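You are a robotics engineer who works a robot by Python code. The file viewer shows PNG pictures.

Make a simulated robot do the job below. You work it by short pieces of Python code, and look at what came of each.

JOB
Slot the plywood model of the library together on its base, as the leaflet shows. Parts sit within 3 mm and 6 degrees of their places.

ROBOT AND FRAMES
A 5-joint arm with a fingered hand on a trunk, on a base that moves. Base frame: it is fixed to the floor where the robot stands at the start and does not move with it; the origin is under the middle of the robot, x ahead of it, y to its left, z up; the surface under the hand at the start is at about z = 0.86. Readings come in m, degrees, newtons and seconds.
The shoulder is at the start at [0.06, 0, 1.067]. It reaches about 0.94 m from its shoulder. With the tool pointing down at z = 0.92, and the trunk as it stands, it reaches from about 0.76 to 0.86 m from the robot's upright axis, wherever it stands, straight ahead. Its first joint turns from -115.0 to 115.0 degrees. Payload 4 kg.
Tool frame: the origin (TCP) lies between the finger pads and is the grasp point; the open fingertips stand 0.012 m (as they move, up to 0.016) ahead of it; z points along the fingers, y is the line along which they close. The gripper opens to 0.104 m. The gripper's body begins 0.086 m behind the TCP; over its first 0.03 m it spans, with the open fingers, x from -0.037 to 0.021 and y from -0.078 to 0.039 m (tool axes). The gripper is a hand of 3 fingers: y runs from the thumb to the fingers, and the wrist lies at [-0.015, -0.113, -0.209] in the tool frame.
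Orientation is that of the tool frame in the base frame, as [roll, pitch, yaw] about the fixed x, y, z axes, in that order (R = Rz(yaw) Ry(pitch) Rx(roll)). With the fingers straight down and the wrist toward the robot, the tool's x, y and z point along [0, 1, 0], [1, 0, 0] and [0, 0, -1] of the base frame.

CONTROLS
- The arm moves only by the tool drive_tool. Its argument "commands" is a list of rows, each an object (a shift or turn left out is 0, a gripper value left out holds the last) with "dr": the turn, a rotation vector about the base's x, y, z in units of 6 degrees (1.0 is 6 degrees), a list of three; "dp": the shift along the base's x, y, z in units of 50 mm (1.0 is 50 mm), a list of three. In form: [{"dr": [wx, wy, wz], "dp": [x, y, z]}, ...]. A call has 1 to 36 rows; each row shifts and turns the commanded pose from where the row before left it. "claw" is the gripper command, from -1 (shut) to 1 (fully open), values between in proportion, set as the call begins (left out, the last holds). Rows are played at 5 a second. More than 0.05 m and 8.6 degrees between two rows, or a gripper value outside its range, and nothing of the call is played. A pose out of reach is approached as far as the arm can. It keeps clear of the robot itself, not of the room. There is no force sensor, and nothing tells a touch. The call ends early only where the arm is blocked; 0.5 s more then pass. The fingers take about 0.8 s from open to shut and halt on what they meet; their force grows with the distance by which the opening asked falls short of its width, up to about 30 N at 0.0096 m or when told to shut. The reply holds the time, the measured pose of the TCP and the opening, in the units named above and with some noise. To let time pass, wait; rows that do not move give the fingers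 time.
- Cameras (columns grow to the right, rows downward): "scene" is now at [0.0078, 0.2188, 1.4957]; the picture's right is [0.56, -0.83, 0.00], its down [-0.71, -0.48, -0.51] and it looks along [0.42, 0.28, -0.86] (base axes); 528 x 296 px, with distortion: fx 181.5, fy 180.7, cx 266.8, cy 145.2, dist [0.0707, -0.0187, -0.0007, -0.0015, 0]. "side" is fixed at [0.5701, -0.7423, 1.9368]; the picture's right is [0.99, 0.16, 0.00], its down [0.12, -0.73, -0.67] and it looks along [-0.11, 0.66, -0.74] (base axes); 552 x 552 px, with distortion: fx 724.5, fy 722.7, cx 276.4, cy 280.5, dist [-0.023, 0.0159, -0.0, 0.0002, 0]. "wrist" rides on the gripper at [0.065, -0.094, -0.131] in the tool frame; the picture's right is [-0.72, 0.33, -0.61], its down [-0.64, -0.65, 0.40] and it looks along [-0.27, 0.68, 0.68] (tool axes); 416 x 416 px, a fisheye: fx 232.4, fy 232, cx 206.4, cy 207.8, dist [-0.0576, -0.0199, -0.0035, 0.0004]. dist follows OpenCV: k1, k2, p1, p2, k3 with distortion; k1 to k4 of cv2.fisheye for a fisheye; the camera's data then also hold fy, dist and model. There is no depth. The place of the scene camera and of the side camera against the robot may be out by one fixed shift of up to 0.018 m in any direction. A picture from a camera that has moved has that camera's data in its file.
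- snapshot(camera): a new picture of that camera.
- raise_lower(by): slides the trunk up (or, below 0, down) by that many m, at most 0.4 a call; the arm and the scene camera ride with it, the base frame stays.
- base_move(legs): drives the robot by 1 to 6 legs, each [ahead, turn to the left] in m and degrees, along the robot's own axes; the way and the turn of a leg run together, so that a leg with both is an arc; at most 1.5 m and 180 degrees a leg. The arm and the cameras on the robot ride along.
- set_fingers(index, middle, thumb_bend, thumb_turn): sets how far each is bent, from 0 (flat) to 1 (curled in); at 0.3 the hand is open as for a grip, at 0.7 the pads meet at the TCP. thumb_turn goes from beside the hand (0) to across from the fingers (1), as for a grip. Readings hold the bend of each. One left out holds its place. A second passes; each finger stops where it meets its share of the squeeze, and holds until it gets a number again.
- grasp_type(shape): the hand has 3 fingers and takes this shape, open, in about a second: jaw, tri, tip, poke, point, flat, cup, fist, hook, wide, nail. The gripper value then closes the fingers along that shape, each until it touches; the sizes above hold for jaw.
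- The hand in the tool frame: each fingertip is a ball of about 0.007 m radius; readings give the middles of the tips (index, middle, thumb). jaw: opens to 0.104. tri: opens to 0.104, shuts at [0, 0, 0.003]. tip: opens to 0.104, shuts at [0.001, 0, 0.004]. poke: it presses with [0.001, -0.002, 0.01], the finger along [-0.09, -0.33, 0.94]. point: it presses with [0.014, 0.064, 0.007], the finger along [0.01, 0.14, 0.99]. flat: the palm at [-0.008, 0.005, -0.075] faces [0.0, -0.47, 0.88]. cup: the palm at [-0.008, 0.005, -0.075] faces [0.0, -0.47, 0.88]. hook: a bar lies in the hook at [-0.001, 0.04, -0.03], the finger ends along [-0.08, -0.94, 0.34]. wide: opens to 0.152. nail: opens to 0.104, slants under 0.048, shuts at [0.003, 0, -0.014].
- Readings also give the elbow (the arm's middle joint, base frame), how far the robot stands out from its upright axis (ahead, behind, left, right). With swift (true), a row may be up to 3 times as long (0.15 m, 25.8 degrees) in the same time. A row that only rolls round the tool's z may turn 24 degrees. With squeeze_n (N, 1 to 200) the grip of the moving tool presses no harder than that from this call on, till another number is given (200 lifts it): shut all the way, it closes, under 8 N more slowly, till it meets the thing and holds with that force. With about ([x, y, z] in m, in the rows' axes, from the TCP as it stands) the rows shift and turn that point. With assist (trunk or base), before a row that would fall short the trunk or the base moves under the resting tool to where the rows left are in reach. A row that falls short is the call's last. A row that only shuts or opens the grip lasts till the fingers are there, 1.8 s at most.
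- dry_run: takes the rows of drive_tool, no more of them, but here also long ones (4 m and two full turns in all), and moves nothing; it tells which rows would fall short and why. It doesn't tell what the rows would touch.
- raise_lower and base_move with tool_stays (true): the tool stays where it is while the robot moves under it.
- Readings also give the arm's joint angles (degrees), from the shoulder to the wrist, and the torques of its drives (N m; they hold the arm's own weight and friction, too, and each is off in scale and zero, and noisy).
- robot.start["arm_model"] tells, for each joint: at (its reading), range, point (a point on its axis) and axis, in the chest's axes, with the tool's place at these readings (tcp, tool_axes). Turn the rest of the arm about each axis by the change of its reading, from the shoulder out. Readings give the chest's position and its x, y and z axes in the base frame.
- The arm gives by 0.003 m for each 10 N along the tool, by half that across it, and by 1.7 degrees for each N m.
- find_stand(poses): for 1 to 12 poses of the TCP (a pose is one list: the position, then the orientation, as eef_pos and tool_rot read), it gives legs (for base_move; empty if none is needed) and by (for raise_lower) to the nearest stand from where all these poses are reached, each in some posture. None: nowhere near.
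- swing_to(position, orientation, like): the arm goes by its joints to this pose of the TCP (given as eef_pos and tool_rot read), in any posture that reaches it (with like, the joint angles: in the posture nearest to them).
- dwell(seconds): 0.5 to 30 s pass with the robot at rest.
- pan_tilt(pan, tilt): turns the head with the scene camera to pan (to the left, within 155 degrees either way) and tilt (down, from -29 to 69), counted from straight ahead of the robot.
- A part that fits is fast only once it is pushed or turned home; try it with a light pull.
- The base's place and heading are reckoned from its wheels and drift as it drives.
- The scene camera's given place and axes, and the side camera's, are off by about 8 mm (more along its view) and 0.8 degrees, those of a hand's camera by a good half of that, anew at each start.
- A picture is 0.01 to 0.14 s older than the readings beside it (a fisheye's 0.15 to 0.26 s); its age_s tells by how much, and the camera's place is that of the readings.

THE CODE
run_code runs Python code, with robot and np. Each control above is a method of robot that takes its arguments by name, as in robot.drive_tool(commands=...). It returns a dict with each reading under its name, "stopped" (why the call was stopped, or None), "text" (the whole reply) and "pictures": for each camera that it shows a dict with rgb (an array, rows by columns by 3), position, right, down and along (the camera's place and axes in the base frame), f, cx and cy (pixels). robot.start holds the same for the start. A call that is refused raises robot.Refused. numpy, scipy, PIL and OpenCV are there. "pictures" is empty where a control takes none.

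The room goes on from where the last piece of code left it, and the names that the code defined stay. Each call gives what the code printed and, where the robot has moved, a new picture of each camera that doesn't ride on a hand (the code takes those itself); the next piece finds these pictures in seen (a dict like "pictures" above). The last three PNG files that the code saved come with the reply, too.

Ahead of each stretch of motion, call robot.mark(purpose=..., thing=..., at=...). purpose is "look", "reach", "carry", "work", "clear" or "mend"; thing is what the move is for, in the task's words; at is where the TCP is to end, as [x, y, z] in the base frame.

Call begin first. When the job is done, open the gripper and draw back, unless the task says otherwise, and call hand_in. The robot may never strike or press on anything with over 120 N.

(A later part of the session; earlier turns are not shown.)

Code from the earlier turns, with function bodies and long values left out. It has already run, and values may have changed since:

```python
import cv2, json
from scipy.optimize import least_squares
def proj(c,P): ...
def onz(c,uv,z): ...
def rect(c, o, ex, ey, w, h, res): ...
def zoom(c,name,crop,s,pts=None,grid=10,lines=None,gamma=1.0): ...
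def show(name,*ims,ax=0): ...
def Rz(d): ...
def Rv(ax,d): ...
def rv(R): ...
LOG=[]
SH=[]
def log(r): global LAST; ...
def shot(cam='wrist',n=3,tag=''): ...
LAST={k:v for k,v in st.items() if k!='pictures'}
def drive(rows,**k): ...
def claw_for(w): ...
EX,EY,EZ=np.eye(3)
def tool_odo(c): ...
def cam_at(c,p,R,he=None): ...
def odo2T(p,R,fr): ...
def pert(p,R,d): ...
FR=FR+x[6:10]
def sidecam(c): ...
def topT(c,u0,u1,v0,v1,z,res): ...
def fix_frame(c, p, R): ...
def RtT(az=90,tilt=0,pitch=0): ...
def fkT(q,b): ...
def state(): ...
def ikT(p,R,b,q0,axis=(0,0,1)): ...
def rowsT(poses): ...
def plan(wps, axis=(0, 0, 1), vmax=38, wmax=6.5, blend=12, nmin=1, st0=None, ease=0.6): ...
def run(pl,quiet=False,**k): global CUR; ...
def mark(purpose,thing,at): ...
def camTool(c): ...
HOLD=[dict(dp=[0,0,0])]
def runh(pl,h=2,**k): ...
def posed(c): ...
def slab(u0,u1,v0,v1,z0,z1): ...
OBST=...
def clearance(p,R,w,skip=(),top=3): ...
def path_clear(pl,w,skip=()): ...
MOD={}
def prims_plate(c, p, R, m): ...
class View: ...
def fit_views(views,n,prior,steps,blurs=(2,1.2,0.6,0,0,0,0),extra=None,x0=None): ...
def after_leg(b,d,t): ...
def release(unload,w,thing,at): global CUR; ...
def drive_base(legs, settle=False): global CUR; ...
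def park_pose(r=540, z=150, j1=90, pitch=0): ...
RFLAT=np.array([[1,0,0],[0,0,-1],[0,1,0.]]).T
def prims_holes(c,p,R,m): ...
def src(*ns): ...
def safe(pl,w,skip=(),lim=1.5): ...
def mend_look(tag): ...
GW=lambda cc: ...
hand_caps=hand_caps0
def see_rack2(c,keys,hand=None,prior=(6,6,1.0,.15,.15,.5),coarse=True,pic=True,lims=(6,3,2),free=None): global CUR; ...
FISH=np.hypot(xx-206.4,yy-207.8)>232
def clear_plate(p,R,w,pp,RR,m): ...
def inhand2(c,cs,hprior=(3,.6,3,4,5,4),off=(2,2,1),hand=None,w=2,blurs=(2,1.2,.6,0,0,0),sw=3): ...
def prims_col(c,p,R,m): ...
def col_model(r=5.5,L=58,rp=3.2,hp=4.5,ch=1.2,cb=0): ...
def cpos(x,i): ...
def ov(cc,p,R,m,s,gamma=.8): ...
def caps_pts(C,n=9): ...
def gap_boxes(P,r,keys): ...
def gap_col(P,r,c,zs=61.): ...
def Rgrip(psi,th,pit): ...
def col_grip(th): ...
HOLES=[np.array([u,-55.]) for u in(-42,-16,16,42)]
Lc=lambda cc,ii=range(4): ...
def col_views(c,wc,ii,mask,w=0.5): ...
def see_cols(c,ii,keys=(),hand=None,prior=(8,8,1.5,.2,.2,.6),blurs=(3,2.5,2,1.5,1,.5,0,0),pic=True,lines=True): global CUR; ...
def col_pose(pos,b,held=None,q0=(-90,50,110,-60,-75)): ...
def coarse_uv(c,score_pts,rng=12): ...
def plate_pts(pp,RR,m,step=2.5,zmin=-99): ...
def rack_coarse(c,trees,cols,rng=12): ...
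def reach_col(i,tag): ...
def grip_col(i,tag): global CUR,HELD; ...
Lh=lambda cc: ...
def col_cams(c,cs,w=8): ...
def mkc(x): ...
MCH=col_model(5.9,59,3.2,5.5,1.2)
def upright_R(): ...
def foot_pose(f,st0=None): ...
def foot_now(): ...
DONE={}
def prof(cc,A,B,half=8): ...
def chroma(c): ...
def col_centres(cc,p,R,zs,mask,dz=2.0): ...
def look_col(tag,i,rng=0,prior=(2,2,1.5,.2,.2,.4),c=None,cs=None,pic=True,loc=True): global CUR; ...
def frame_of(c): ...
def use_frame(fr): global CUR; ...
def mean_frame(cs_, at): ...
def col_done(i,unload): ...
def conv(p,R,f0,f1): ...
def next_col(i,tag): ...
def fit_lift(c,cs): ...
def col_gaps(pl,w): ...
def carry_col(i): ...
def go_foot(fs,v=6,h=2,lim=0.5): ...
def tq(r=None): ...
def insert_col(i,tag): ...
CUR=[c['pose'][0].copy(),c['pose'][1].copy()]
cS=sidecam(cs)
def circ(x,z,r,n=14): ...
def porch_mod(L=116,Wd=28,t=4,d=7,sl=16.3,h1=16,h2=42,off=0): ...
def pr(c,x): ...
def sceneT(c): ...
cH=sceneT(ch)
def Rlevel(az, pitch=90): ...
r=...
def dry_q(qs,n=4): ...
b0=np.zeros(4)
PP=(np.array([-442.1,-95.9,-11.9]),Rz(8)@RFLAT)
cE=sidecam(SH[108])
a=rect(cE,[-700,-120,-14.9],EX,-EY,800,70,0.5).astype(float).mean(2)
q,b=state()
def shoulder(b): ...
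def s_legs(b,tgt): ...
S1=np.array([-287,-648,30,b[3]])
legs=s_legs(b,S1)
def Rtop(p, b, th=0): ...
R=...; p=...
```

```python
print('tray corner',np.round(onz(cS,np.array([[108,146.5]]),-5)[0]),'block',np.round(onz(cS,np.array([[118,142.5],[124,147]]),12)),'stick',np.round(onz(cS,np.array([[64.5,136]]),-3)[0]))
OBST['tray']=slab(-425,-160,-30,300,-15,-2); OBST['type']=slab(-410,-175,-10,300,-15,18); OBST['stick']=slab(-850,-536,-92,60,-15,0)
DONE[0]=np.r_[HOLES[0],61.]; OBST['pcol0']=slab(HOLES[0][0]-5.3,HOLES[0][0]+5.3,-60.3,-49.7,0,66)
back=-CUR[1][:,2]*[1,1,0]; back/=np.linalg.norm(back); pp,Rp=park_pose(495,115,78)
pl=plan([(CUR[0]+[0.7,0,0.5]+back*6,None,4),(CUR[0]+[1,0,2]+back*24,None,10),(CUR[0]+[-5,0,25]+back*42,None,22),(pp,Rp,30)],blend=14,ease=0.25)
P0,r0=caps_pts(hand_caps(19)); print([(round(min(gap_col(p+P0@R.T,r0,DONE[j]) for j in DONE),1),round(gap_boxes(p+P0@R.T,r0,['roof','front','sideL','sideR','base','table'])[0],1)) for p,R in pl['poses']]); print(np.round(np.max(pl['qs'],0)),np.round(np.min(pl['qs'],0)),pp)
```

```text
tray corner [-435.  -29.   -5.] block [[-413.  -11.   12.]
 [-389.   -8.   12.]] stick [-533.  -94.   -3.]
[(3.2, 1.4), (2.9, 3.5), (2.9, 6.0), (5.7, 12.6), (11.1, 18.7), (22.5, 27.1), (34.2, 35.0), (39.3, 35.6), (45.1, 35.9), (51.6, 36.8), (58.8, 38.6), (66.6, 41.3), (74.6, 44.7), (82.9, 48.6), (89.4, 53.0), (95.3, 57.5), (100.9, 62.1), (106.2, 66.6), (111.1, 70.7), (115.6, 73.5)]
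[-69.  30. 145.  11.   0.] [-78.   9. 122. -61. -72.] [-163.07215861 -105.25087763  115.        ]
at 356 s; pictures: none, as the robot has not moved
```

```python
OBST['tray']=slab(-437,-160,-31,300,-15,-3); OBST['type']=slab(-415,-175,-12,300,-15,16); OBST['stick']=slab(-850,-531,-96,60,-15,0)
release(2.0,19,'column',pp); HELD=None
pl=plan([(CUR[0]+[0.7,0,0.5]+back*6,None,4),(CUR[0]+[1,0,2]+back*24,None,10),(CUR[0]+[-5,0,25]+back*42,None,22),(pp,Rp,30)],blend=14,ease=0.25); run(pl)
mark('reach','porch roof',[-442,-96,0]); log(robot.pan_tilt(pan=100,tilt=52))
q,b=state(); legs=s_legs(b,S1); print(legs); drive_base(legs); print(state())
cs=shot('side',12,'colsdone'); cS=sidecam(cs)
L=[np.vstack([u,u[:1]]) for j in DONE for l,u in prims_col(cS,DONE[j],np.eye(3),MCH)][:0]
A=np.linspace(0,6.283,30); ring=np.c_[np.cos(A),np.sin(A),0*A]
L=[proj(cS,DONE[j]+5.9*ring) for j in DONE]+[proj(cS,DONE[j]+[0,0,5.5]+2*ring) for j in DONE]
show('a.png',zoom(cS,None,(170,205,230,280),11,grid=0),zoom(cS,None,(170,205,230,280),11,grid=0,lines=L),ax=1)
```

```text
aim [-163.1 -105.3  115. ] left -0.01 rows 19
t 361.6 eef [-162.3 -105.1  116. ] [179.9, 0.4, 147.3] open 0.017 q [-78.0, 9.2, 122.7, 11.0, -0.7] tq [0.25, -14.76, -7.1, -0.63, 0.03] base [-0.1691, -0.0782, -21.3] chestz 1.0754
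[[np.float64(-0.10344982432085227), np.float64(-30.10406520349183)], [np.float64(-0.10344982432085227), np.float64(34.566170412463805)]]
by legs [-401.8 -153.7  115. ] by wheels [-402.  -153.5  116.4] heading diff 0.38
(array([-77.97649464,   9.32564456, 122.52985674,  11.2053709 ,
        -0.26918842]), array([-287.06680072, -648.9144407 ,   30.01519524,  204.97219518]))
at 367 s; pictures: scene, side, a.png
```

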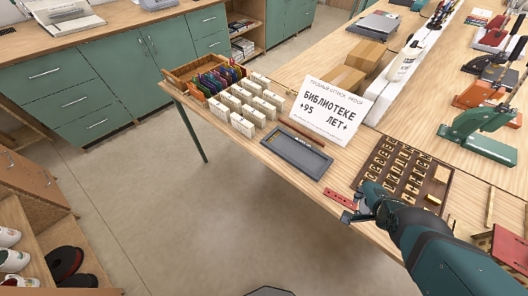

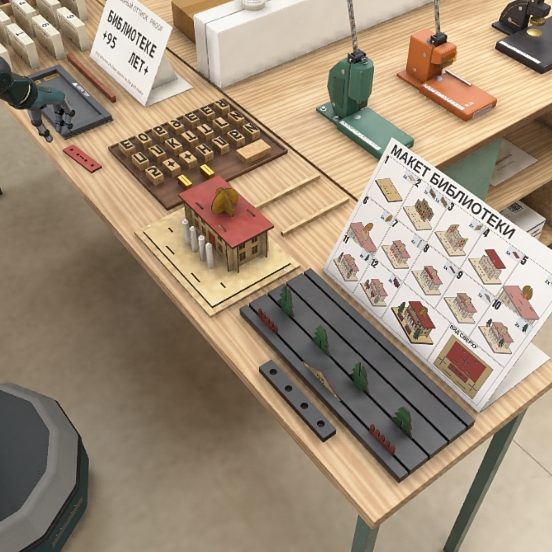

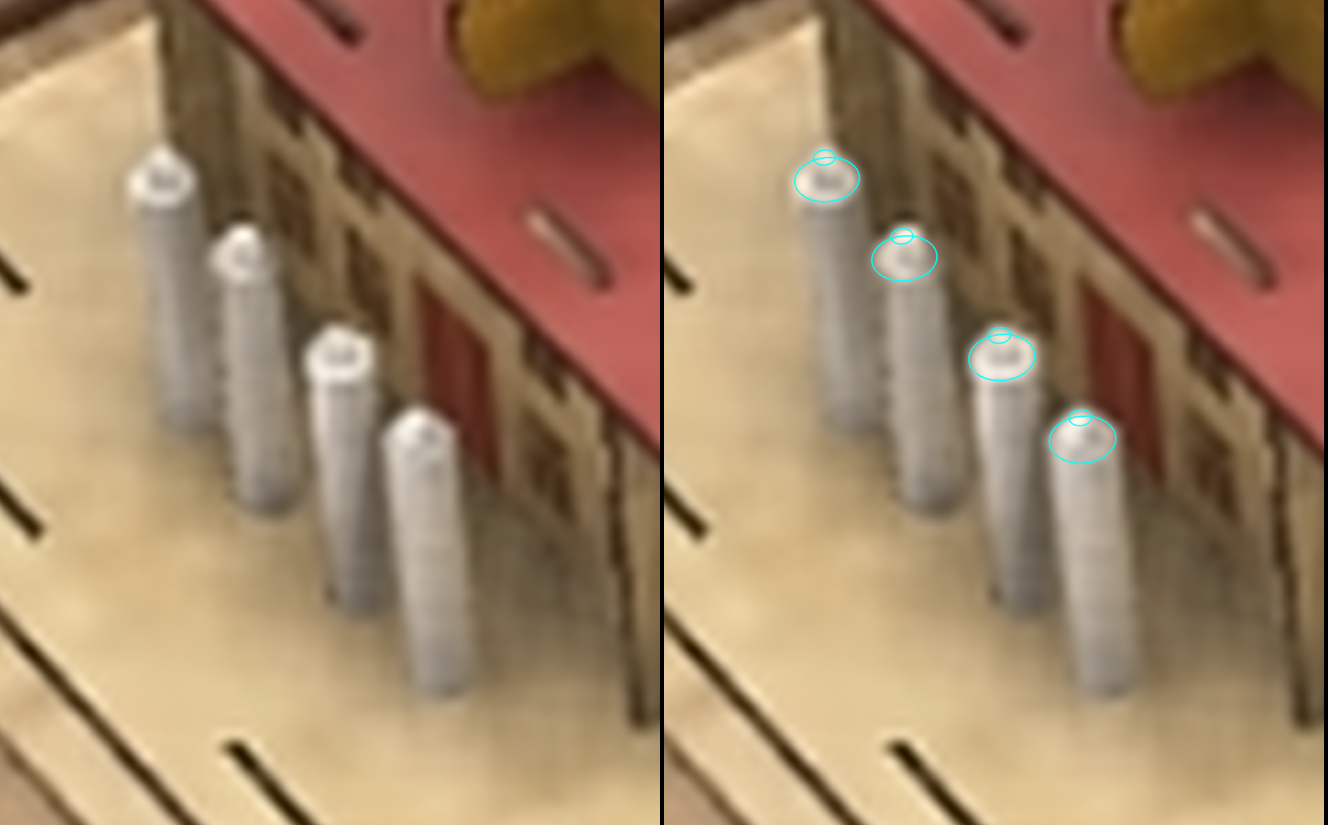

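```python
c=shot('wrist',6,'preporch'); c['pose']=tuple(CUR); cW=posed(c); m=MOD['porch']
L=[np.vstack([u,u[:1]]) for l,u in prims_plate(cW,*PP,m) if l in(1,4)]+[proj(cW,np.c_[np.linspace(-700,-250,40),np.full(40,-148),np.full(40,-14.9)])]
show('a.png',zoom(cW,None,(0,0,416,416),2.6,grid=20,lines=L)); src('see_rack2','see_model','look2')
```

```text
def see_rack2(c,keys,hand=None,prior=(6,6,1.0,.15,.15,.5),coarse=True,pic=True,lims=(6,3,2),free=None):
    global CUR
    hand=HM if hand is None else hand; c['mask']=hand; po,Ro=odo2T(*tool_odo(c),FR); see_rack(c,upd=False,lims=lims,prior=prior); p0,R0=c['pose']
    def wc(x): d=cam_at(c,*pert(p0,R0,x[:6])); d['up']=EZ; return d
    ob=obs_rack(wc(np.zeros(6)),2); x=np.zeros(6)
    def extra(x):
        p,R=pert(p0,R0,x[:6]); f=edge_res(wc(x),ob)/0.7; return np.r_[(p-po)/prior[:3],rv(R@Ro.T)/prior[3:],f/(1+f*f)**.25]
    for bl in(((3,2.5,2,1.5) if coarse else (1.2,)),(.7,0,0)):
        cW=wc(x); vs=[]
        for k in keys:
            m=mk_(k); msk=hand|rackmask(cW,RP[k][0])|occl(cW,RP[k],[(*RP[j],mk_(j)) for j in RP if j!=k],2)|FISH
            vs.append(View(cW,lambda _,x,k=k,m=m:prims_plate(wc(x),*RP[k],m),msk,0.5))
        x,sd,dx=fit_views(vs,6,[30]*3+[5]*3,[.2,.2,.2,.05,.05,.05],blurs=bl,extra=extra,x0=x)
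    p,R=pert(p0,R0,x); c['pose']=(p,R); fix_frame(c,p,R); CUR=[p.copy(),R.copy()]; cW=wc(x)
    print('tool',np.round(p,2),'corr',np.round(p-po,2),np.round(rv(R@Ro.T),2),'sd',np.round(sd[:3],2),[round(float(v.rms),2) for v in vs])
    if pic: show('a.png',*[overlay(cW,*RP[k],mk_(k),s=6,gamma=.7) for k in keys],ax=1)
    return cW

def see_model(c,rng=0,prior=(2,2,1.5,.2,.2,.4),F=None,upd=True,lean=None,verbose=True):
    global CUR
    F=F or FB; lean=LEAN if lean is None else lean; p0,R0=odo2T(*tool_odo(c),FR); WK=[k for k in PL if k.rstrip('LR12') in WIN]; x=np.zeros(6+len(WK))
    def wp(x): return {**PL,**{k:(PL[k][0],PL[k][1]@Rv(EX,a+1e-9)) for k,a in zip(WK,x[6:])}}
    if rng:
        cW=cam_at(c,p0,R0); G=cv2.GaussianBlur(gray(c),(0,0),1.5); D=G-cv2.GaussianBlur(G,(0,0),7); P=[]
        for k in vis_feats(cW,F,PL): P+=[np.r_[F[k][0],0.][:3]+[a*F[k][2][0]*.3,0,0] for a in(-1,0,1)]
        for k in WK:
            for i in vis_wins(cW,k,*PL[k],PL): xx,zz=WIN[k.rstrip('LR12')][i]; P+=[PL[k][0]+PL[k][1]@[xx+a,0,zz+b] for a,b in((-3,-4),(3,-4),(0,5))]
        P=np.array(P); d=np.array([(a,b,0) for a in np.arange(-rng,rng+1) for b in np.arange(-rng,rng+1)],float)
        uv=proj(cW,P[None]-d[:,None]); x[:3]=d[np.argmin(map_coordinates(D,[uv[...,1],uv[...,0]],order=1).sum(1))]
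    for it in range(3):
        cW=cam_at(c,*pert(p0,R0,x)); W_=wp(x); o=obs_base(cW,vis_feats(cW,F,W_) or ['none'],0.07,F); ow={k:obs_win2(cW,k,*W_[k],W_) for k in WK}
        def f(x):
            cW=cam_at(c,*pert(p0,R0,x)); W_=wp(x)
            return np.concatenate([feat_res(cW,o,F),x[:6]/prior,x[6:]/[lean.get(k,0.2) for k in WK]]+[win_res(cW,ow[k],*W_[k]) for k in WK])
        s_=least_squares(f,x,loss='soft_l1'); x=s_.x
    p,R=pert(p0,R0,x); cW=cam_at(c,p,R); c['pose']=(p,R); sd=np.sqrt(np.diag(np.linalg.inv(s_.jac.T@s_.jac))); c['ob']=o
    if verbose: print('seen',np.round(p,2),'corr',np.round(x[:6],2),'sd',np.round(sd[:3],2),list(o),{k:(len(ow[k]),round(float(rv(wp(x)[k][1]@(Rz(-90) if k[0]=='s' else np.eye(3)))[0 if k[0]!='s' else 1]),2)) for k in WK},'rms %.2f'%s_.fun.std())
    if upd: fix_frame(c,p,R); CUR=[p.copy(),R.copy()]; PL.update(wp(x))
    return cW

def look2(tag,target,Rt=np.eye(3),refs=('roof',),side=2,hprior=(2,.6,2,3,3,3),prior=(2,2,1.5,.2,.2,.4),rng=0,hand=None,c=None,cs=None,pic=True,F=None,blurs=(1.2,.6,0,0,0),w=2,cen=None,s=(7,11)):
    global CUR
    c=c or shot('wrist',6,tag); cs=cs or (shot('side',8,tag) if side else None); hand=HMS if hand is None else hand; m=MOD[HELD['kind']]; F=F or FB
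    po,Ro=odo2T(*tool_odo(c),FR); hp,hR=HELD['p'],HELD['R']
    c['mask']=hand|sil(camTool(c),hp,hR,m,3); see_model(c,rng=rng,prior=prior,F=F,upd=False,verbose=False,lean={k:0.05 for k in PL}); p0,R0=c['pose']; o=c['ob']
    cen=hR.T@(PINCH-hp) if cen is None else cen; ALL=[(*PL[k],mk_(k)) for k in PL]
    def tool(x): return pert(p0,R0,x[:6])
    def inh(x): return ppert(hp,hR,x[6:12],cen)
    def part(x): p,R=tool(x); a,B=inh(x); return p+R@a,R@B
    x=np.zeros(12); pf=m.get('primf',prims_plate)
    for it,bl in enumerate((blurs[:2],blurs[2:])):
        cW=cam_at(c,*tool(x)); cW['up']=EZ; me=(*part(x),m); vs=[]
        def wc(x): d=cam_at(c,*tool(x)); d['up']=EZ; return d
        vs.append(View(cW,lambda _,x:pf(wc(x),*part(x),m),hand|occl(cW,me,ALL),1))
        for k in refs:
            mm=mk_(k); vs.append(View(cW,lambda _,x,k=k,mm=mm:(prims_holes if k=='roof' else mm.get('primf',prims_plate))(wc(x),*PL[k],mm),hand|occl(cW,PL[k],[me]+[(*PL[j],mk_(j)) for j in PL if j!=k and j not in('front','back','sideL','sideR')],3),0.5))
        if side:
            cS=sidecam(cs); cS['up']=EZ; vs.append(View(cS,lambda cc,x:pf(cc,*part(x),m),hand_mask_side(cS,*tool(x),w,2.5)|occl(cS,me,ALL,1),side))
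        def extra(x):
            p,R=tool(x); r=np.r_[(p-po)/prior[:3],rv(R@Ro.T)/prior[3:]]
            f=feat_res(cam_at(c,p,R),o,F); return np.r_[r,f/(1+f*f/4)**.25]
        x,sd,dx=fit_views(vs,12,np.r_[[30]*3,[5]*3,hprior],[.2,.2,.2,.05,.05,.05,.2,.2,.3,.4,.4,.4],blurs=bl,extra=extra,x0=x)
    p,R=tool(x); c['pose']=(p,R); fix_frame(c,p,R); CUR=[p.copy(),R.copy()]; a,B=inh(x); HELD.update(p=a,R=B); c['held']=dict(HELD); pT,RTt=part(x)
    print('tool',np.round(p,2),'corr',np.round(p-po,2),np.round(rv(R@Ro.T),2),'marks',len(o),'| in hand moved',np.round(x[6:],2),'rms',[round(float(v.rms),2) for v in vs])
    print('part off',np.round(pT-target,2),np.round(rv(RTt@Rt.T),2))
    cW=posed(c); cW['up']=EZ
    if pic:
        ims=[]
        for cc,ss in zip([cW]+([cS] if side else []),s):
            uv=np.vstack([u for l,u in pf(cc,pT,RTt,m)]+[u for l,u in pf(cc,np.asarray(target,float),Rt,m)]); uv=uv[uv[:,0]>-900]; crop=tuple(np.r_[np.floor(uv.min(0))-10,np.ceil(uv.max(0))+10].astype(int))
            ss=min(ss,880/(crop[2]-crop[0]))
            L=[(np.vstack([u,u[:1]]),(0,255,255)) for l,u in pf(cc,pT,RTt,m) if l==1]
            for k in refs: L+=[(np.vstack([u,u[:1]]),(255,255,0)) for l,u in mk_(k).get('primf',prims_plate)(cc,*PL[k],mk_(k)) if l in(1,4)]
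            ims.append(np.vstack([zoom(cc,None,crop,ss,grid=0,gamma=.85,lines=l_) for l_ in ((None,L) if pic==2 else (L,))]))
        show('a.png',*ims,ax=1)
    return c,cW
at 367 s; pictures: a.png
```

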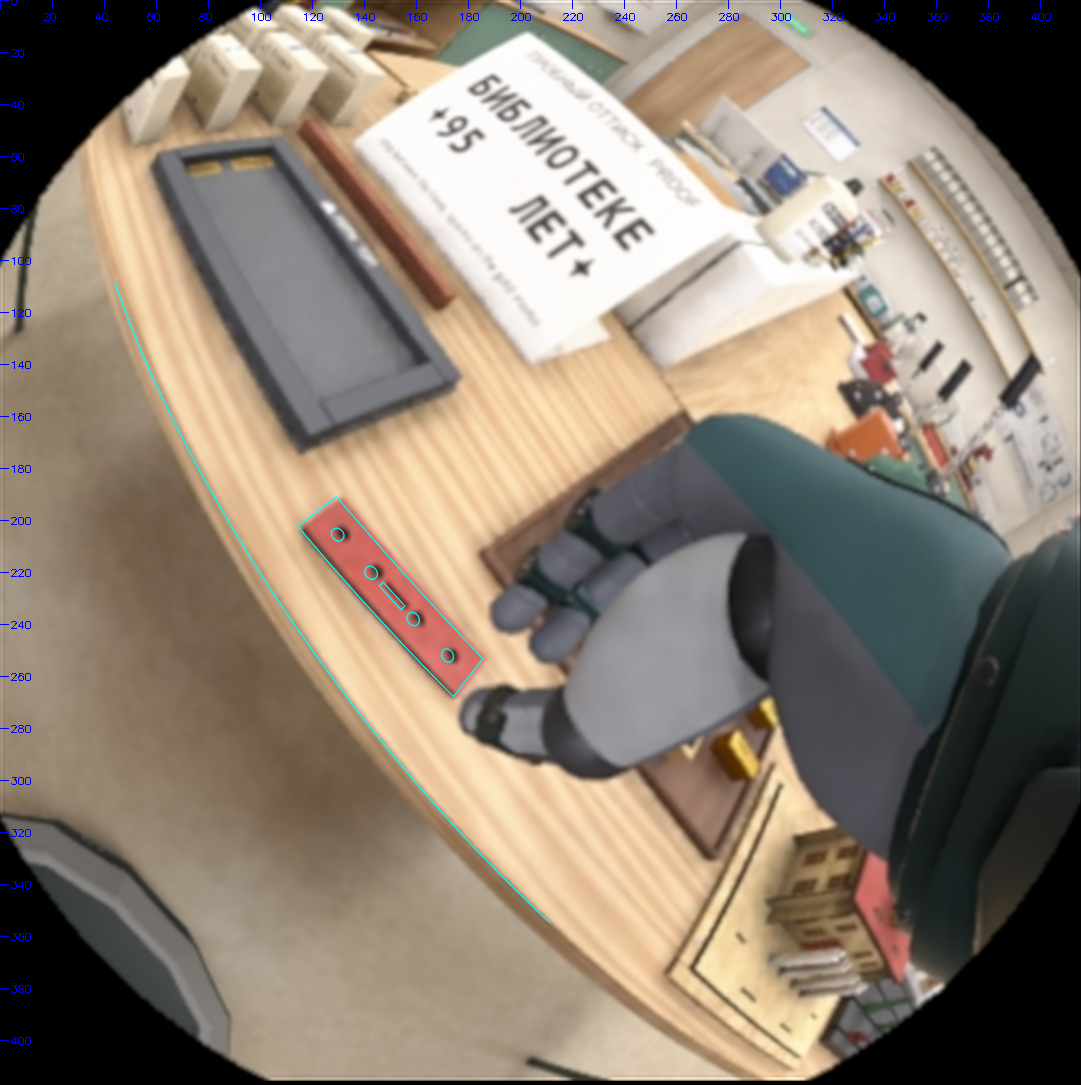

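```python
def hand_mask_w(c,w,grow=3):
    cT=camTool(c); a=np.zeros(c['rgb'].shape[:2],np.uint8)
    P,r=caps_pts(hand_caps(w)[:10]); 
    for p,rr in zip(P,r):
        uv=proj(cT,p[None])[0]; d=np.linalg.norm(p-cT['position']); cv2.circle(a,(int(round(uv[0])),int(round(uv[1]))),int(232*rr/d*1.05+grow),1,-1)
    return a>0
def see_porch(c,w,prior=(6,6,1.2,.2,.2,.6),hand=None,upd=True,blurs=(2,1.5,1,.6,0,0,0),pic=True):
    global CUR
    po,Ro=odo2T(*tool_odo(c),FR); m=MOD['porch']; msk=(hand_mask_w(c,w) if hand is None else hand)|FISH
    def wc(x): d=cam_at(c,*pert(po,Ro,x[:6])); d['up']=EZ; return d
    v=View(wc(np.zeros(6)),lambda _,x:prims_holes(wc(x),*PP,m),msk,1)
    x,sd,dx=fit_views([v],6,prior,[.2,.2,.2,.05,.05,.05],blurs=blurs); p,R=pert(po,Ro,x); c['pose']=(p,R)
    print('tool',np.round(p,2),'corr',np.round(x,2),'sd',np.round(sd[:3],2),'rms %.2f'%v.rms)
    if upd: fix_frame(c,p,R); CUR=[p.copy(),R.copy()]
    cW=wc(x)
    if pic:
        pr=prims_holes(cW,*PP,m); uv=np.vstack([u for l,u in pr]); crop=tuple(np.r_[np.floor(uv.min(0))-30,np.ceil(uv.max(0))+30].astype(int)); s=min(7,820/(crop[2]-crop[0]))
        L=[np.vstack([u,u[:1]]) for l,u in pr if l in(1,4)]+[proj(cW,np.c_[np.linspace(-700,-250,40),np.full(40,-148),np.full(40,-14.9)])]+[proj(cW,PP[0]+np.array([[-58,3,-15],[0,3,-15],[58,3,-15]])@PP[1].T)]
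        show('a.png',zoom(cW,None,crop,s,grid=0),zoom(cW,None,crop,s,grid=0,lines=L,pts=proj(cW,p+(np.array(LAST['fingertips'])*1000+[0,0,3])@R.T)),ax=1)
    return cW
cW=see_porch(c,19,pic=False)
q,b=state(); TH1=-3.5
R1,q1=Rtop(np.r_[PP[0][:2],0],b,TH1); p1=np.r_[PP[0][:2],0]+R1[:,0]*[1,1,0]*1.5
print('closing line',np.degrees(np.arctan2(R1[1,1],R1[0,1]))-90)
pl=safe(plan([(p1+[8,-14,52],R1,30),(p1+[0,0,17],R1,16)],blend=20),48); mark('reach','porch roof',p1); runh(pl,2,claw=claw_for(0.048),squeeze_n=6)
c=shot('wrist',6,'overporch'); cW=see_porch(c,48,prior=(2,2,1.2,.2,.2,.4)); print(LAST['fingertips'])
```

```text
tool [-402.92 -154.86  114.12] corr [-1.35 -1.34 -1.62 -0.04  0.04  0.63] sd [0.08 0.11 0.15] rms 0.85
closing line 15.265881086536979
clear [(18.9, 'table', 6), (25.7, 'table', 6)] left 0.15 rows 7
aim [-443.5  -96.3   17. ] left 0.15 rows 9
t 368.8 eef [-443.9  -96.1   17.9] [179.9, -3.6, 148.2] open 0.047 q [-79.6, 29.4, 112.4, 0.8, 6.0] tq [-0.23, -20.15, -6.84, -0.59, 0.08] base [-0.3413, 0.0408, -16.6] chestz 1.0759
tool [-443.52  -95.56   17.12] corr [ 0.47  0.14 -0.5  -0.04  0.11 -0.1 ] sd [0.06 0.08 0.14] rms 0.85
[[0.0063, 0.031, 0.0038], [-0.0112, 0.0312, 0.0047], [-0.0001, -0.0321, 0.0022]]
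at 369 s; pictures: scene, side, a.png
```

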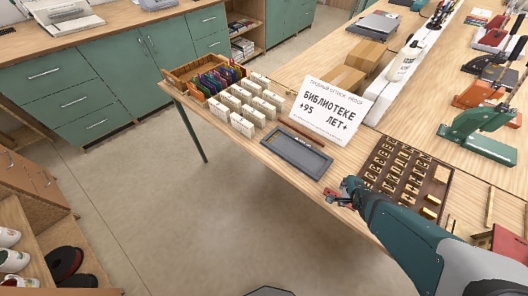

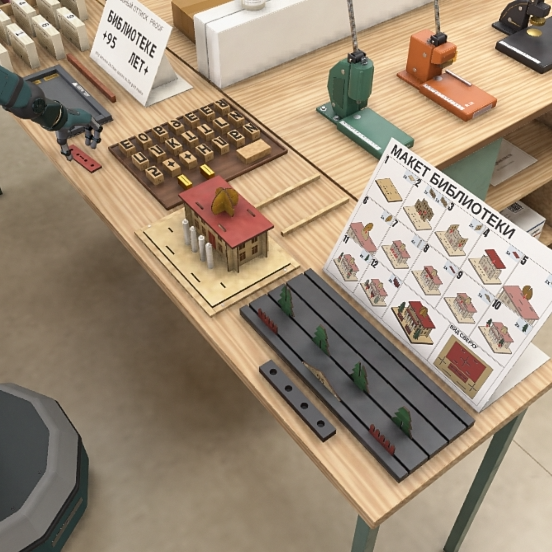

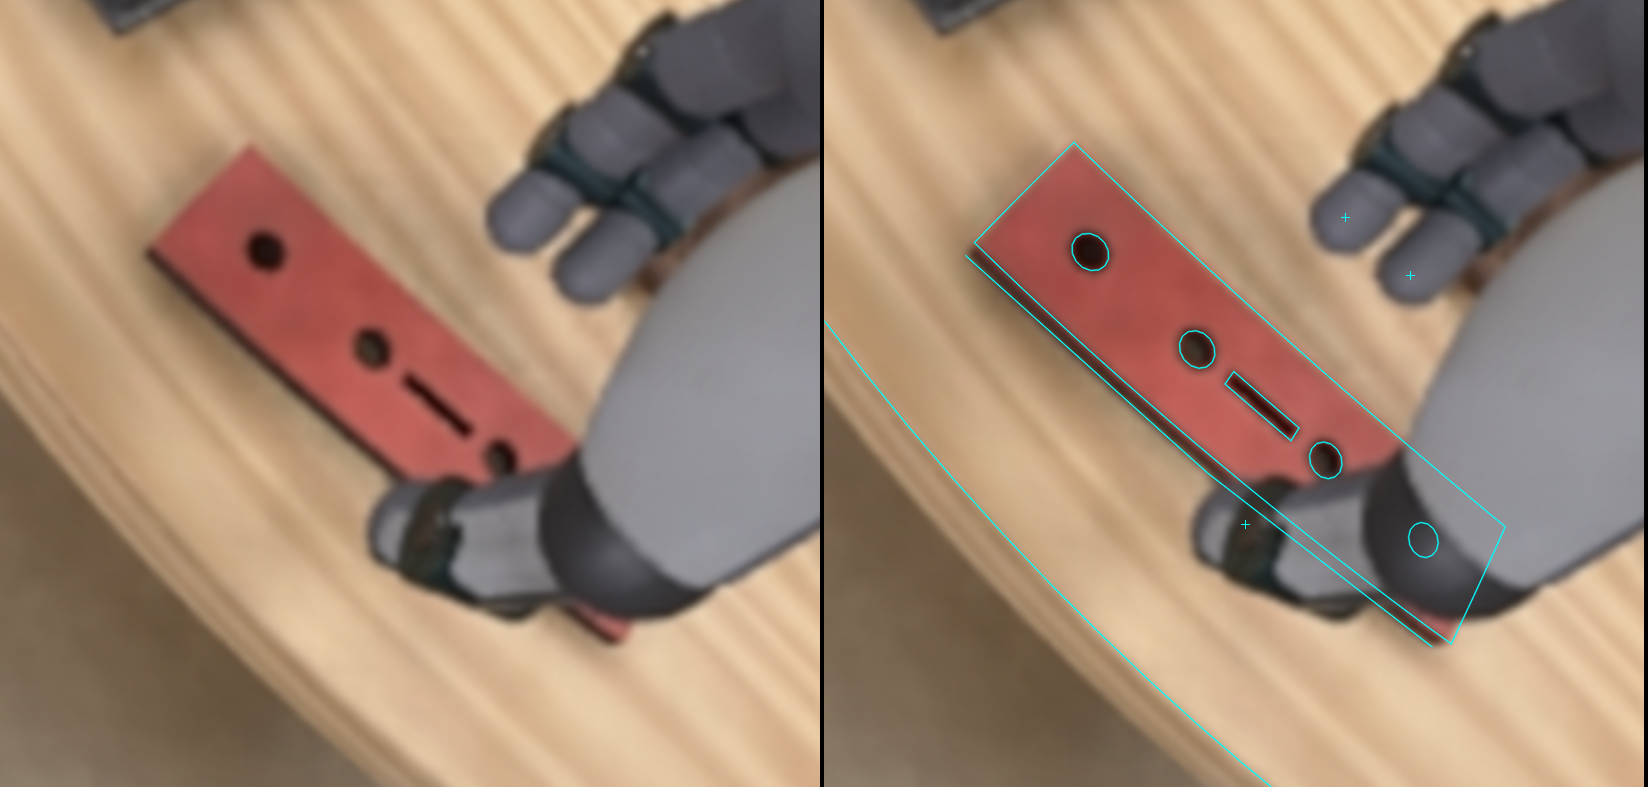

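```python
q,b=state(); R1=Rtop(np.r_[PP[0][:2],0],b,TH1)[0]; R1=R1@Rv(EX,0.8*np.sign((R1@Rv(EX,1))[2,1]))
p1=np.r_[PP[0][:2],-0.6]+R1[:,0]*[1,1,0]*1.5; print('thumb lower by',R1[2,1]*44)
t0=tq(); pl=plan([(p1+[0,0,5],R1,8),(p1,R1,3.5)],ease=0.2); runh(pl,1); print('torque change',np.round(tq()-t0,2))
t1=tq(); drive(HOLD*1,claw=-1); print(LAST['opening'],LAST['fingertips'],np.round(tq()-t1,2))
c=shot('wrist',6,'gripporch'); cW=see_porch(c,30,prior=(2,2,1.2,.2,.2,.4),upd=False)
```

```text
thumb lower by 0.6131900753342922
aim [-443.5  -96.3   -0.6] left 0.29 rows 5
t 370.1 eef [-443.8  -97.2    0.9] [179.2, -3.3, 148.7] open 0.0468 q [-79.7, 31.4, 113.1, -2.4, 5.4] tq [-0.14, -19.14, -4.96, -0.28, 0.06] base [-0.3413, 0.0408, -16.6] chestz 1.0759
torque change [ 0.09  1.01  1.88  0.31 -0.02]
0.0337 [[0.006, 0.0228, 0.0042], [-0.011, 0.0227, 0.0038], [0.0003, -0.0259, 0.0033]] [-0.13  0.27 -1.52 -0.23 -0.04]
tool [-443.59  -97.25    1.22] corr [-0.32  0.05 -0.25 -0.24 -0.16 -0.03] sd [0.04 0.1  0.15] rms 0.77
at 371 s; pictures: scene, side, a.png
```

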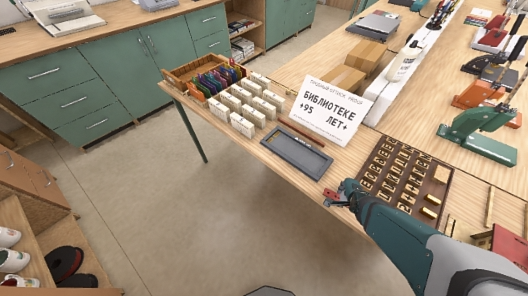

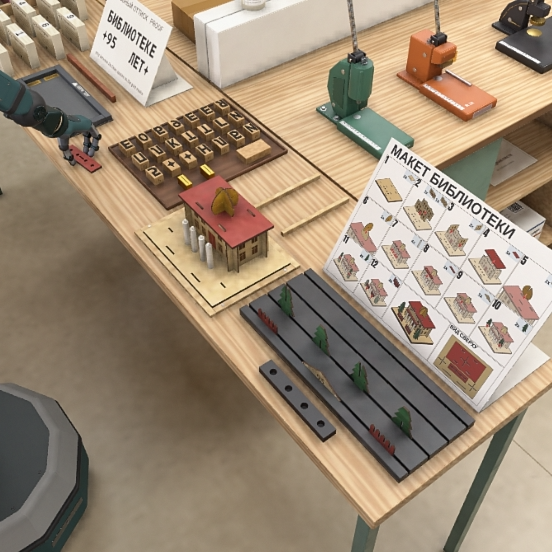

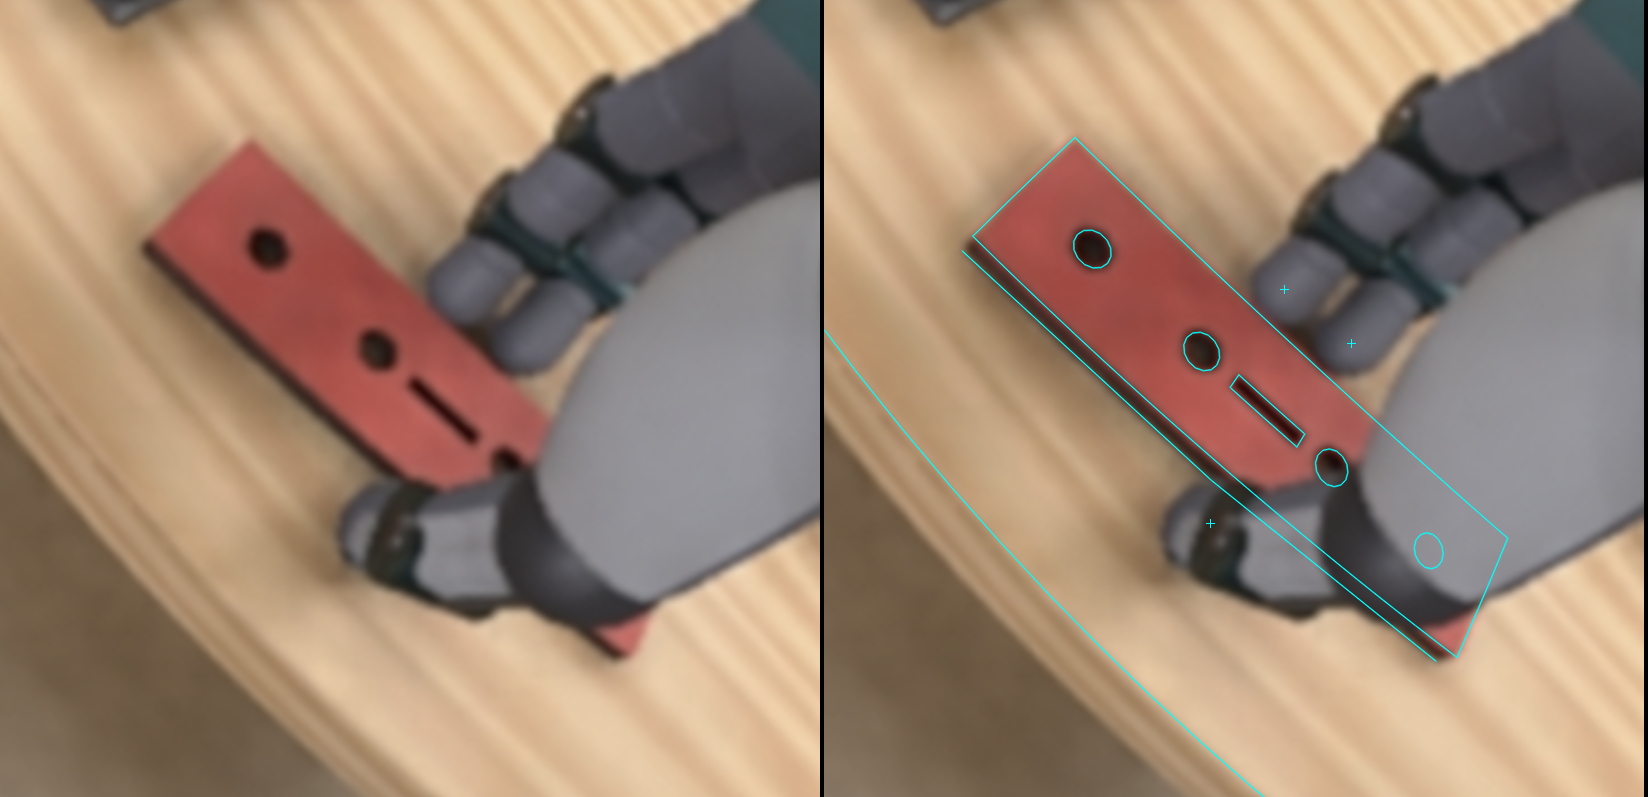

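```python
r=robot.snapshot(camera='wrist'); print({k:r[k] for k in('time','opening','fingertips','bend','joint torques','eef_pos')}); print(LAST['time']); print(CUR[0]); print(LOG[-1]['text'][:600])
p,R=c['pose']; print('plate in the tool',np.round(R.T@(PP[0]-p),1),np.round(rv(R.T@PP[1]@RFLAT.T@RtT()),1))
```

```text
Traceback (most recent call last):
  File "code216", line 1, in <module>
    r=robot.snapshot(camera='wrist'); print({k:r[k] for k in('time','opening','fingertips','bend','joint torques','eef_pos')}); print(LAST['time']); print(CUR[0]); print(LOG[-1]['text'][:600])
                                               ~^^^
KeyError: 'time'
at 371 s; pictures: none, as the robot has not moved
```

```python
print(LOG[-1]['text'][:400]); r=log(robot.dwell(seconds=0.5)); print(r['time'],r['opening'],r['fingertips'],r['bend'],np.round(tq()-t0,2))
c=shot('wrist',6,'gripporch2'); cW=see_porch(c,30,prior=(2,2,1.2,.2,.2,.4),upd=False)
p,R=c['pose']; print('plate in the tool',np.round(R.T@(PP[0]-p),1))
```

```text
time: 370.8
eef_pos: [-0.0467, 0.5331, 0.8728]
tool_rot: [179.4, -3.4, 148.5]
opening: 0.0337
shape: jaw
bend: [0.58, 0.58, 0.57, 1.0]
fingertips: [[0.006, 0.0228, 0.0042], [-0.011, 0.0227, 0.0038], [0.0003, -0.0259, 0.0033]]
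joint angles: [-79.7, 31.3, 0.0, 113.1, 0.0, -2.2, 5.4]
joint torques: [-0.27, -18.87, -0.35, -6.48, -0.1, -0.51, 0.02]
elbow: [-0.1898, 0.2101, 1.3454]
joints allow a turn a
371.5 0.0263 [[0.0062, 0.0187, 0.0043], [-0.011, 0.0183, 0.0045], [0.0004, -0.0219, 0.0032]] [0.61, 0.62, 0.59, 1.0] [0.1  1.45 1.35 0.08 0.07]
tool [-444.31  -94.54    1.74] corr [-1.03  1.74  0.67 -0.3   0.25 -1.28] sd [0.04 0.09 0.13] rms 0.82
plate in the tool [-2.7 -2.  13.5]
at 372 s; pictures: scene, side, a.png
```

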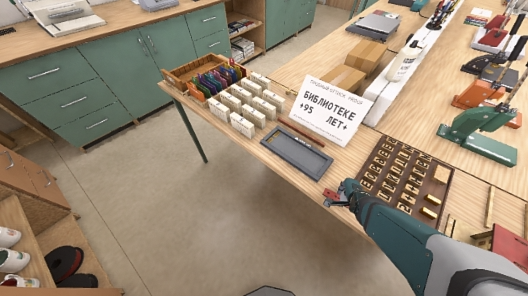

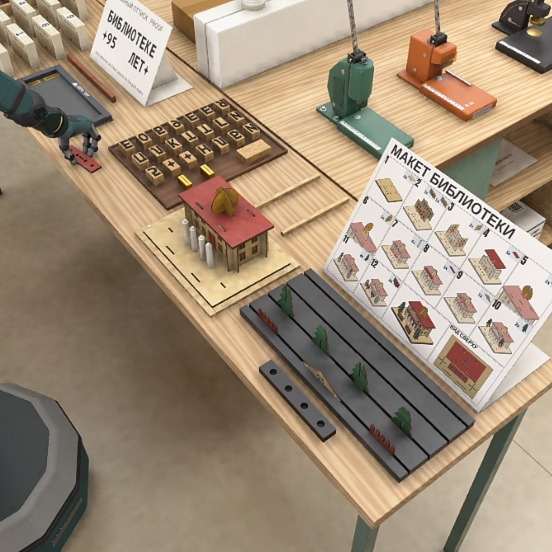

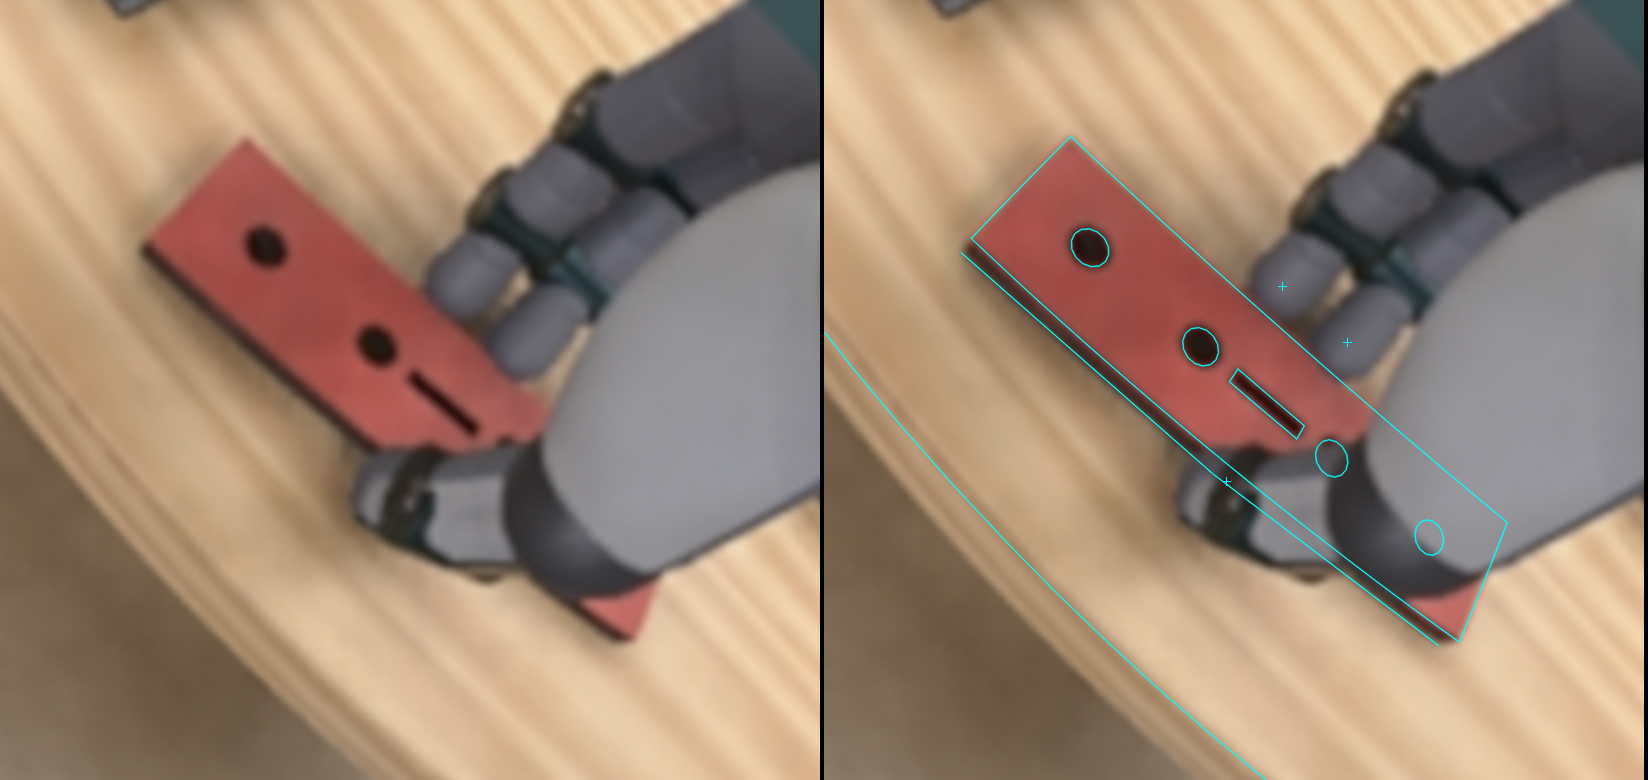

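```python
def fit_held_flat(c,w,blurs=(2,1.5,1,.6,0,0,0),pic=True):
    # tool pose from the joints; the plate lies on the table
    global PP
    p,R=odo2T(*tool_odo(c),FR); cW=cam_at(c,p,R); cW['up']=EZ; m=MOD['porch']; msk=hand_mask_w(c,w)|FISH
    def pose(x): return PP[0]+x[:3],Rz(x[3])@PP[1]
    v=View(cW,lambda cc,x:prims_holes(cc,*pose(x),m),msk,1); x,sd,dx=fit_views([v],4,[5,5,1,5],[.2,.2,.2,.2],blurs=blurs); pp,RR=pose(x)
    print('plate',np.round(pp,2),'yaw %.2f'%np.degrees(np.arctan2(RR[1,0],RR[0,0])),'moved',np.round(x,2),'rms %.2f'%v.rms,'tool',np.round(p,1))
    if pic:
        pr=prims_holes(cW,pp,RR,m); uv=np.vstack([u for l,u in pr]); crop=tuple(np.r_[np.floor(uv.min(0))-30,np.ceil(uv.max(0))+30].astype(int)); s=min(7,820/(crop[2]-crop[0]))
        L=[np.vstack([u,u[:1]]) for l,u in pr if l in(1,4)]+[proj(cW,np.c_[np.linspace(-700,-250,40),np.full(40,-148),np.full(40,z)]) for z in(-14.9,-43)]
        show('a.png',zoom(cW,None,crop,s,grid=0),zoom(cW,None,crop,s,grid=0,lines=L),ax=1)
    return (pp,RR),cW,(p,R)
PP,cW,(p,R)=fit_held_flat(c,27,pic=False); inT=(R.T@(PP[0]-p),R.T@PP[1]); PP=(np.r_[PP[0][:2],-11.9],PP[1])
q,b=state(); tgt=np.array([-505,-141,0.7]); R2=Rtop(tgt,b,2.5)[0]; R2=R2@Rv(EX,0.8*np.sign((R2@Rv(EX,1))[2,1])); p2=tgt-(R2@inT[0])*[1,1,0]
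pl=plan([(CUR[0]+[-1.5,-1.5,1.3],None,3),(p2,R2,12)],blend=1,ease=0.5); print(path_clear(pl,30,('table',)),pl['left'],len(pl['rows']))
mark('carry','porch roof',p2); t1=tq(); runh(pl,2); print(LAST['opening'],np.round(tq()-t0,2))
c=shot('wrist',6,'edgeporch'); p,R=odo2T(*tool_odo(c),FR); a=R@inT[1]; PP=(np.r_[(p+R@inT[0])[:2],-11.9],Rz(np.degrees(np.arctan2(a[1,0],a[0,0])))@RFLAT)
PP,cW,_=fit_held_flat(c,27)
```

```text
plate [-441.01  -97.81  -12.  ] yaw 9.75 moved [ 1.09 -1.91 -0.1   1.75] rms 0.77 tool [-443.3  -96.3    1.1]
[(10.3, 'stick', 4), (11.2, 'stick', 4)] 0.2325899465024926 10
aim [-508.7 -140.9    0.7] left 0.23 rows 12
t 374.2 eef [-507.7 -139.9    4.6] [179.1, 2.9, 165.0] open 0.0219 q [-88.2, 29.8, 115.1, -2.7, -4.5] tq [-1.97, -14.69, -3.35, 0.15, 0.11] base [-0.3413, 0.0408, -16.6] chestz 1.0759
0.0219 [-1.74  5.46  3.49  0.74  0.03]
plate [-501.6  -138.16  -10.95] yaw 27.41 moved [2.18 2.41 0.95 1.34] rms 1.06 tool [-507.5 -140.5    4.7]
at 374 s; pictures: scene, side, a.png
```

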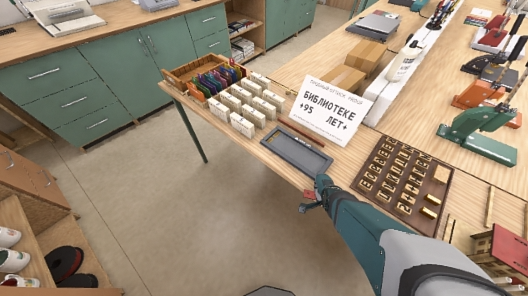

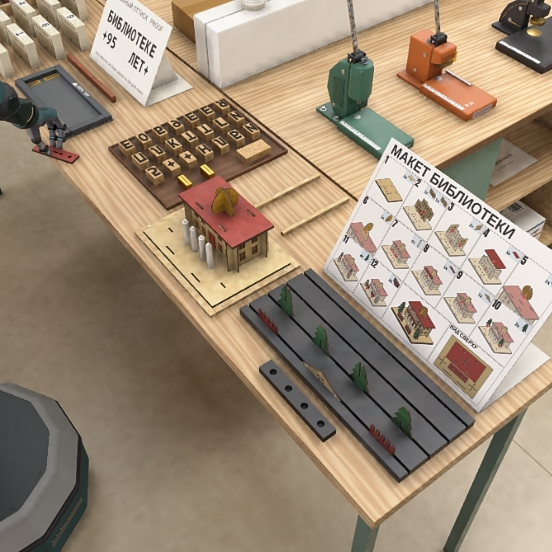

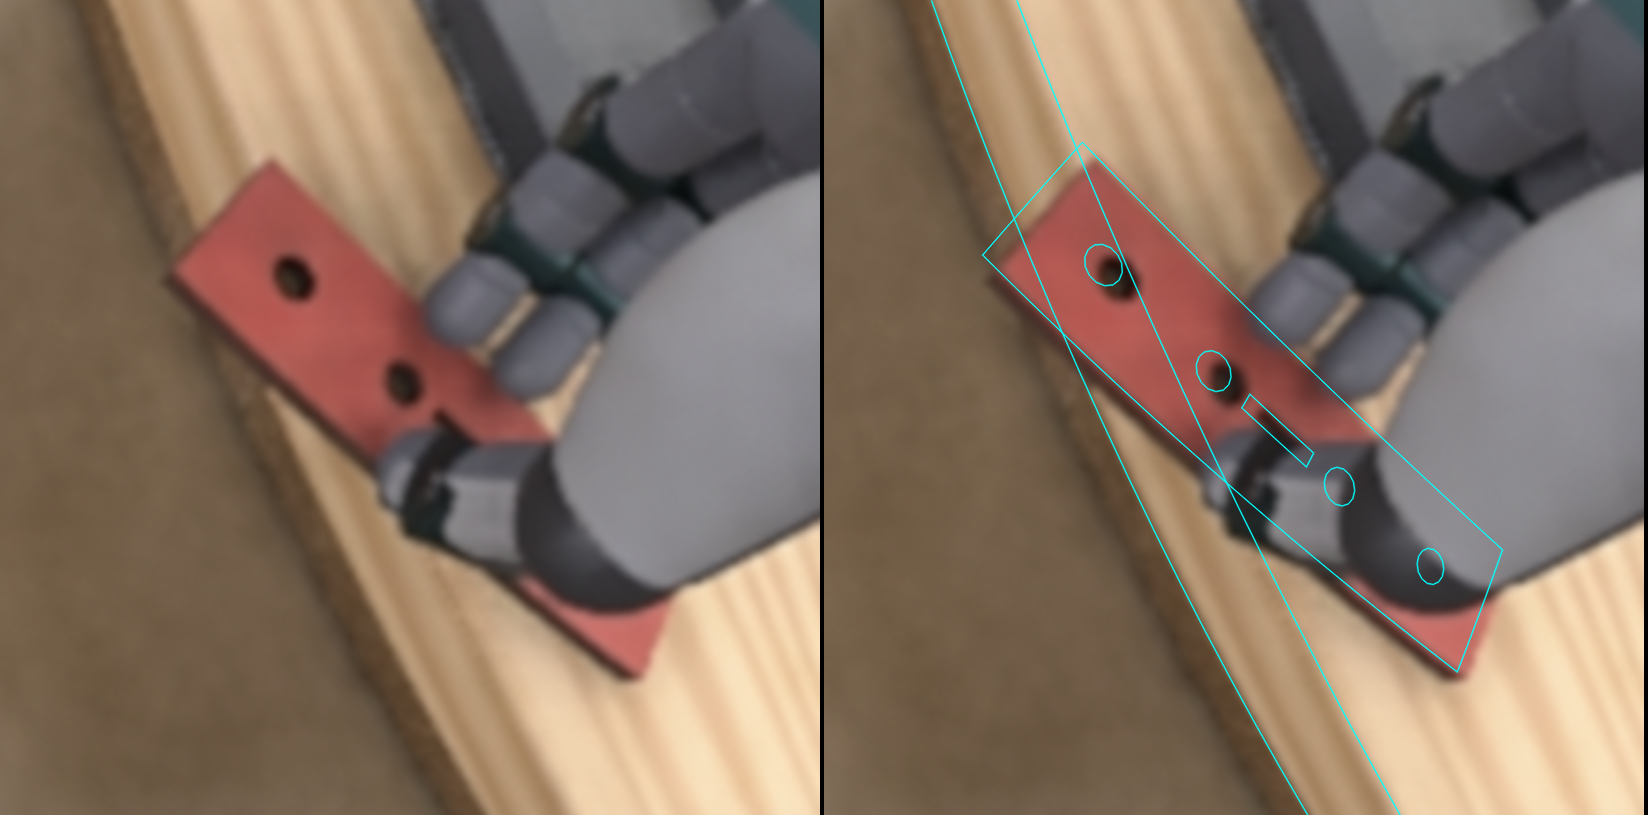

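```python
PP=(np.r_[PP[0][:2]+[4,2],-11.9],PP[1]); PP,cW,_=fit_held_flat(c,22,blurs=(2.5,2,1.5,1,.6,0,0,0)); PP=(np.r_[PP[0][:2],-11.9],PP[1])
def edge_prof(cW,us,z=-14.9):
    a=rect(cW,[us[0],-140,z],EX,-EY,us[1]-us[0],40,0.25).astype(float).mean((1,2)); d=np.gradient(cv2.GaussianBlur(a[:,None],(0,0),2)[:,0]); j=np.argmin(d); return -140-j*.25-.125,d[j]
for us in((-640,-610),(-610,-575),(-500,-480),(-480,-450),(-450,-420)): print(us,edge_prof(cW,us))
show('b.png',topT(cW,-640,-400,-200,-80,-14.9,0.2))
for us in((-500,-400),(-400,-300),(-300,-200),(-100,0),(0,100)): print('side',us,np.round(rect(cE,[us[0],-150,-14.9],EX,-EY,100,24,1.).astype(float).mean((1,2))).tolist())
```

```text
plate [-498.49 -136.39  -11.25] yaw 27.35 moved [-0.89 -0.23  0.65 -0.06] rms 0.80 tool [-507.5 -140.5    4.7]
(-640, -610) (np.float64(-148.625), np.float64(-3.9390244965638175))
(-610, -575) (np.float64(-165.625), np.float64(-6.534495167098882))
(-500, -480) (np.float64(-165.125), np.float64(-7.656336482286498))
(-480, -450) (np.float64(-165.375), np.float64(-8.323817850509514))
(-450, -420) (np.float64(-149.125), np.float64(-4.113413416568093))
side (-500, -400) [142.0, 143.0, 146.0, 148.0, 147.0, 147.0, 148.0, 149.0, 148.0, 144.0, 141.0, 140.0, 141.0, 141.0, 142.0, 142.0, 142.0, 141.0, 141.0, 141.0, 141.0, 141.0, 141.0, 141.0]
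side (-400, -300) [144.0, 139.0, 136.0, 136.0, 140.0, 142.0, 140.0, 135.0, 131.0, 128.0, 126.0, 125.0, 125.0, 125.0, 126.0, 126.0, 126.0, 126.0, 125.0, 125.0, 125.0, 125.0, 125.0, 125.0]
side (-300, -200) [123.0, 128.0, 130.0, 126.0, 124.0, 127.0, 130.0, 128.0, 124.0, 120.0, 119.0, 120.0, 120.0, 121.0, 121.0, 121.0, 121.0, 121.0, 121.0, 121.0, 121.0, 121.0, 121.0, 121.0]
side (-100, 0) [90.0, 87.0, 88.0, 90.0, 94.0, 96.0, 95.0, 94.0, 92.0, 88.0, 84.0, 83.0, 83.0, 84.0, 84.0, 84.0, 84.0, 85.0, 85.0, 85.0, 85.0, 84.0, 84.0, 84.0]
side (0, 100) [94.0, 100.0, 106.0, 105.0, 101.0, 99.0, 99.0, 100.0, 97.0, 89.0, 80.0, 77.0, 78.0, 79.0, 80.0, 80.0, 80.0, 80.0, 81.0, 81.0, 82.0, 82.0, 82.0, 82.0]
at 374 s; pictures: a.png, b.png
```

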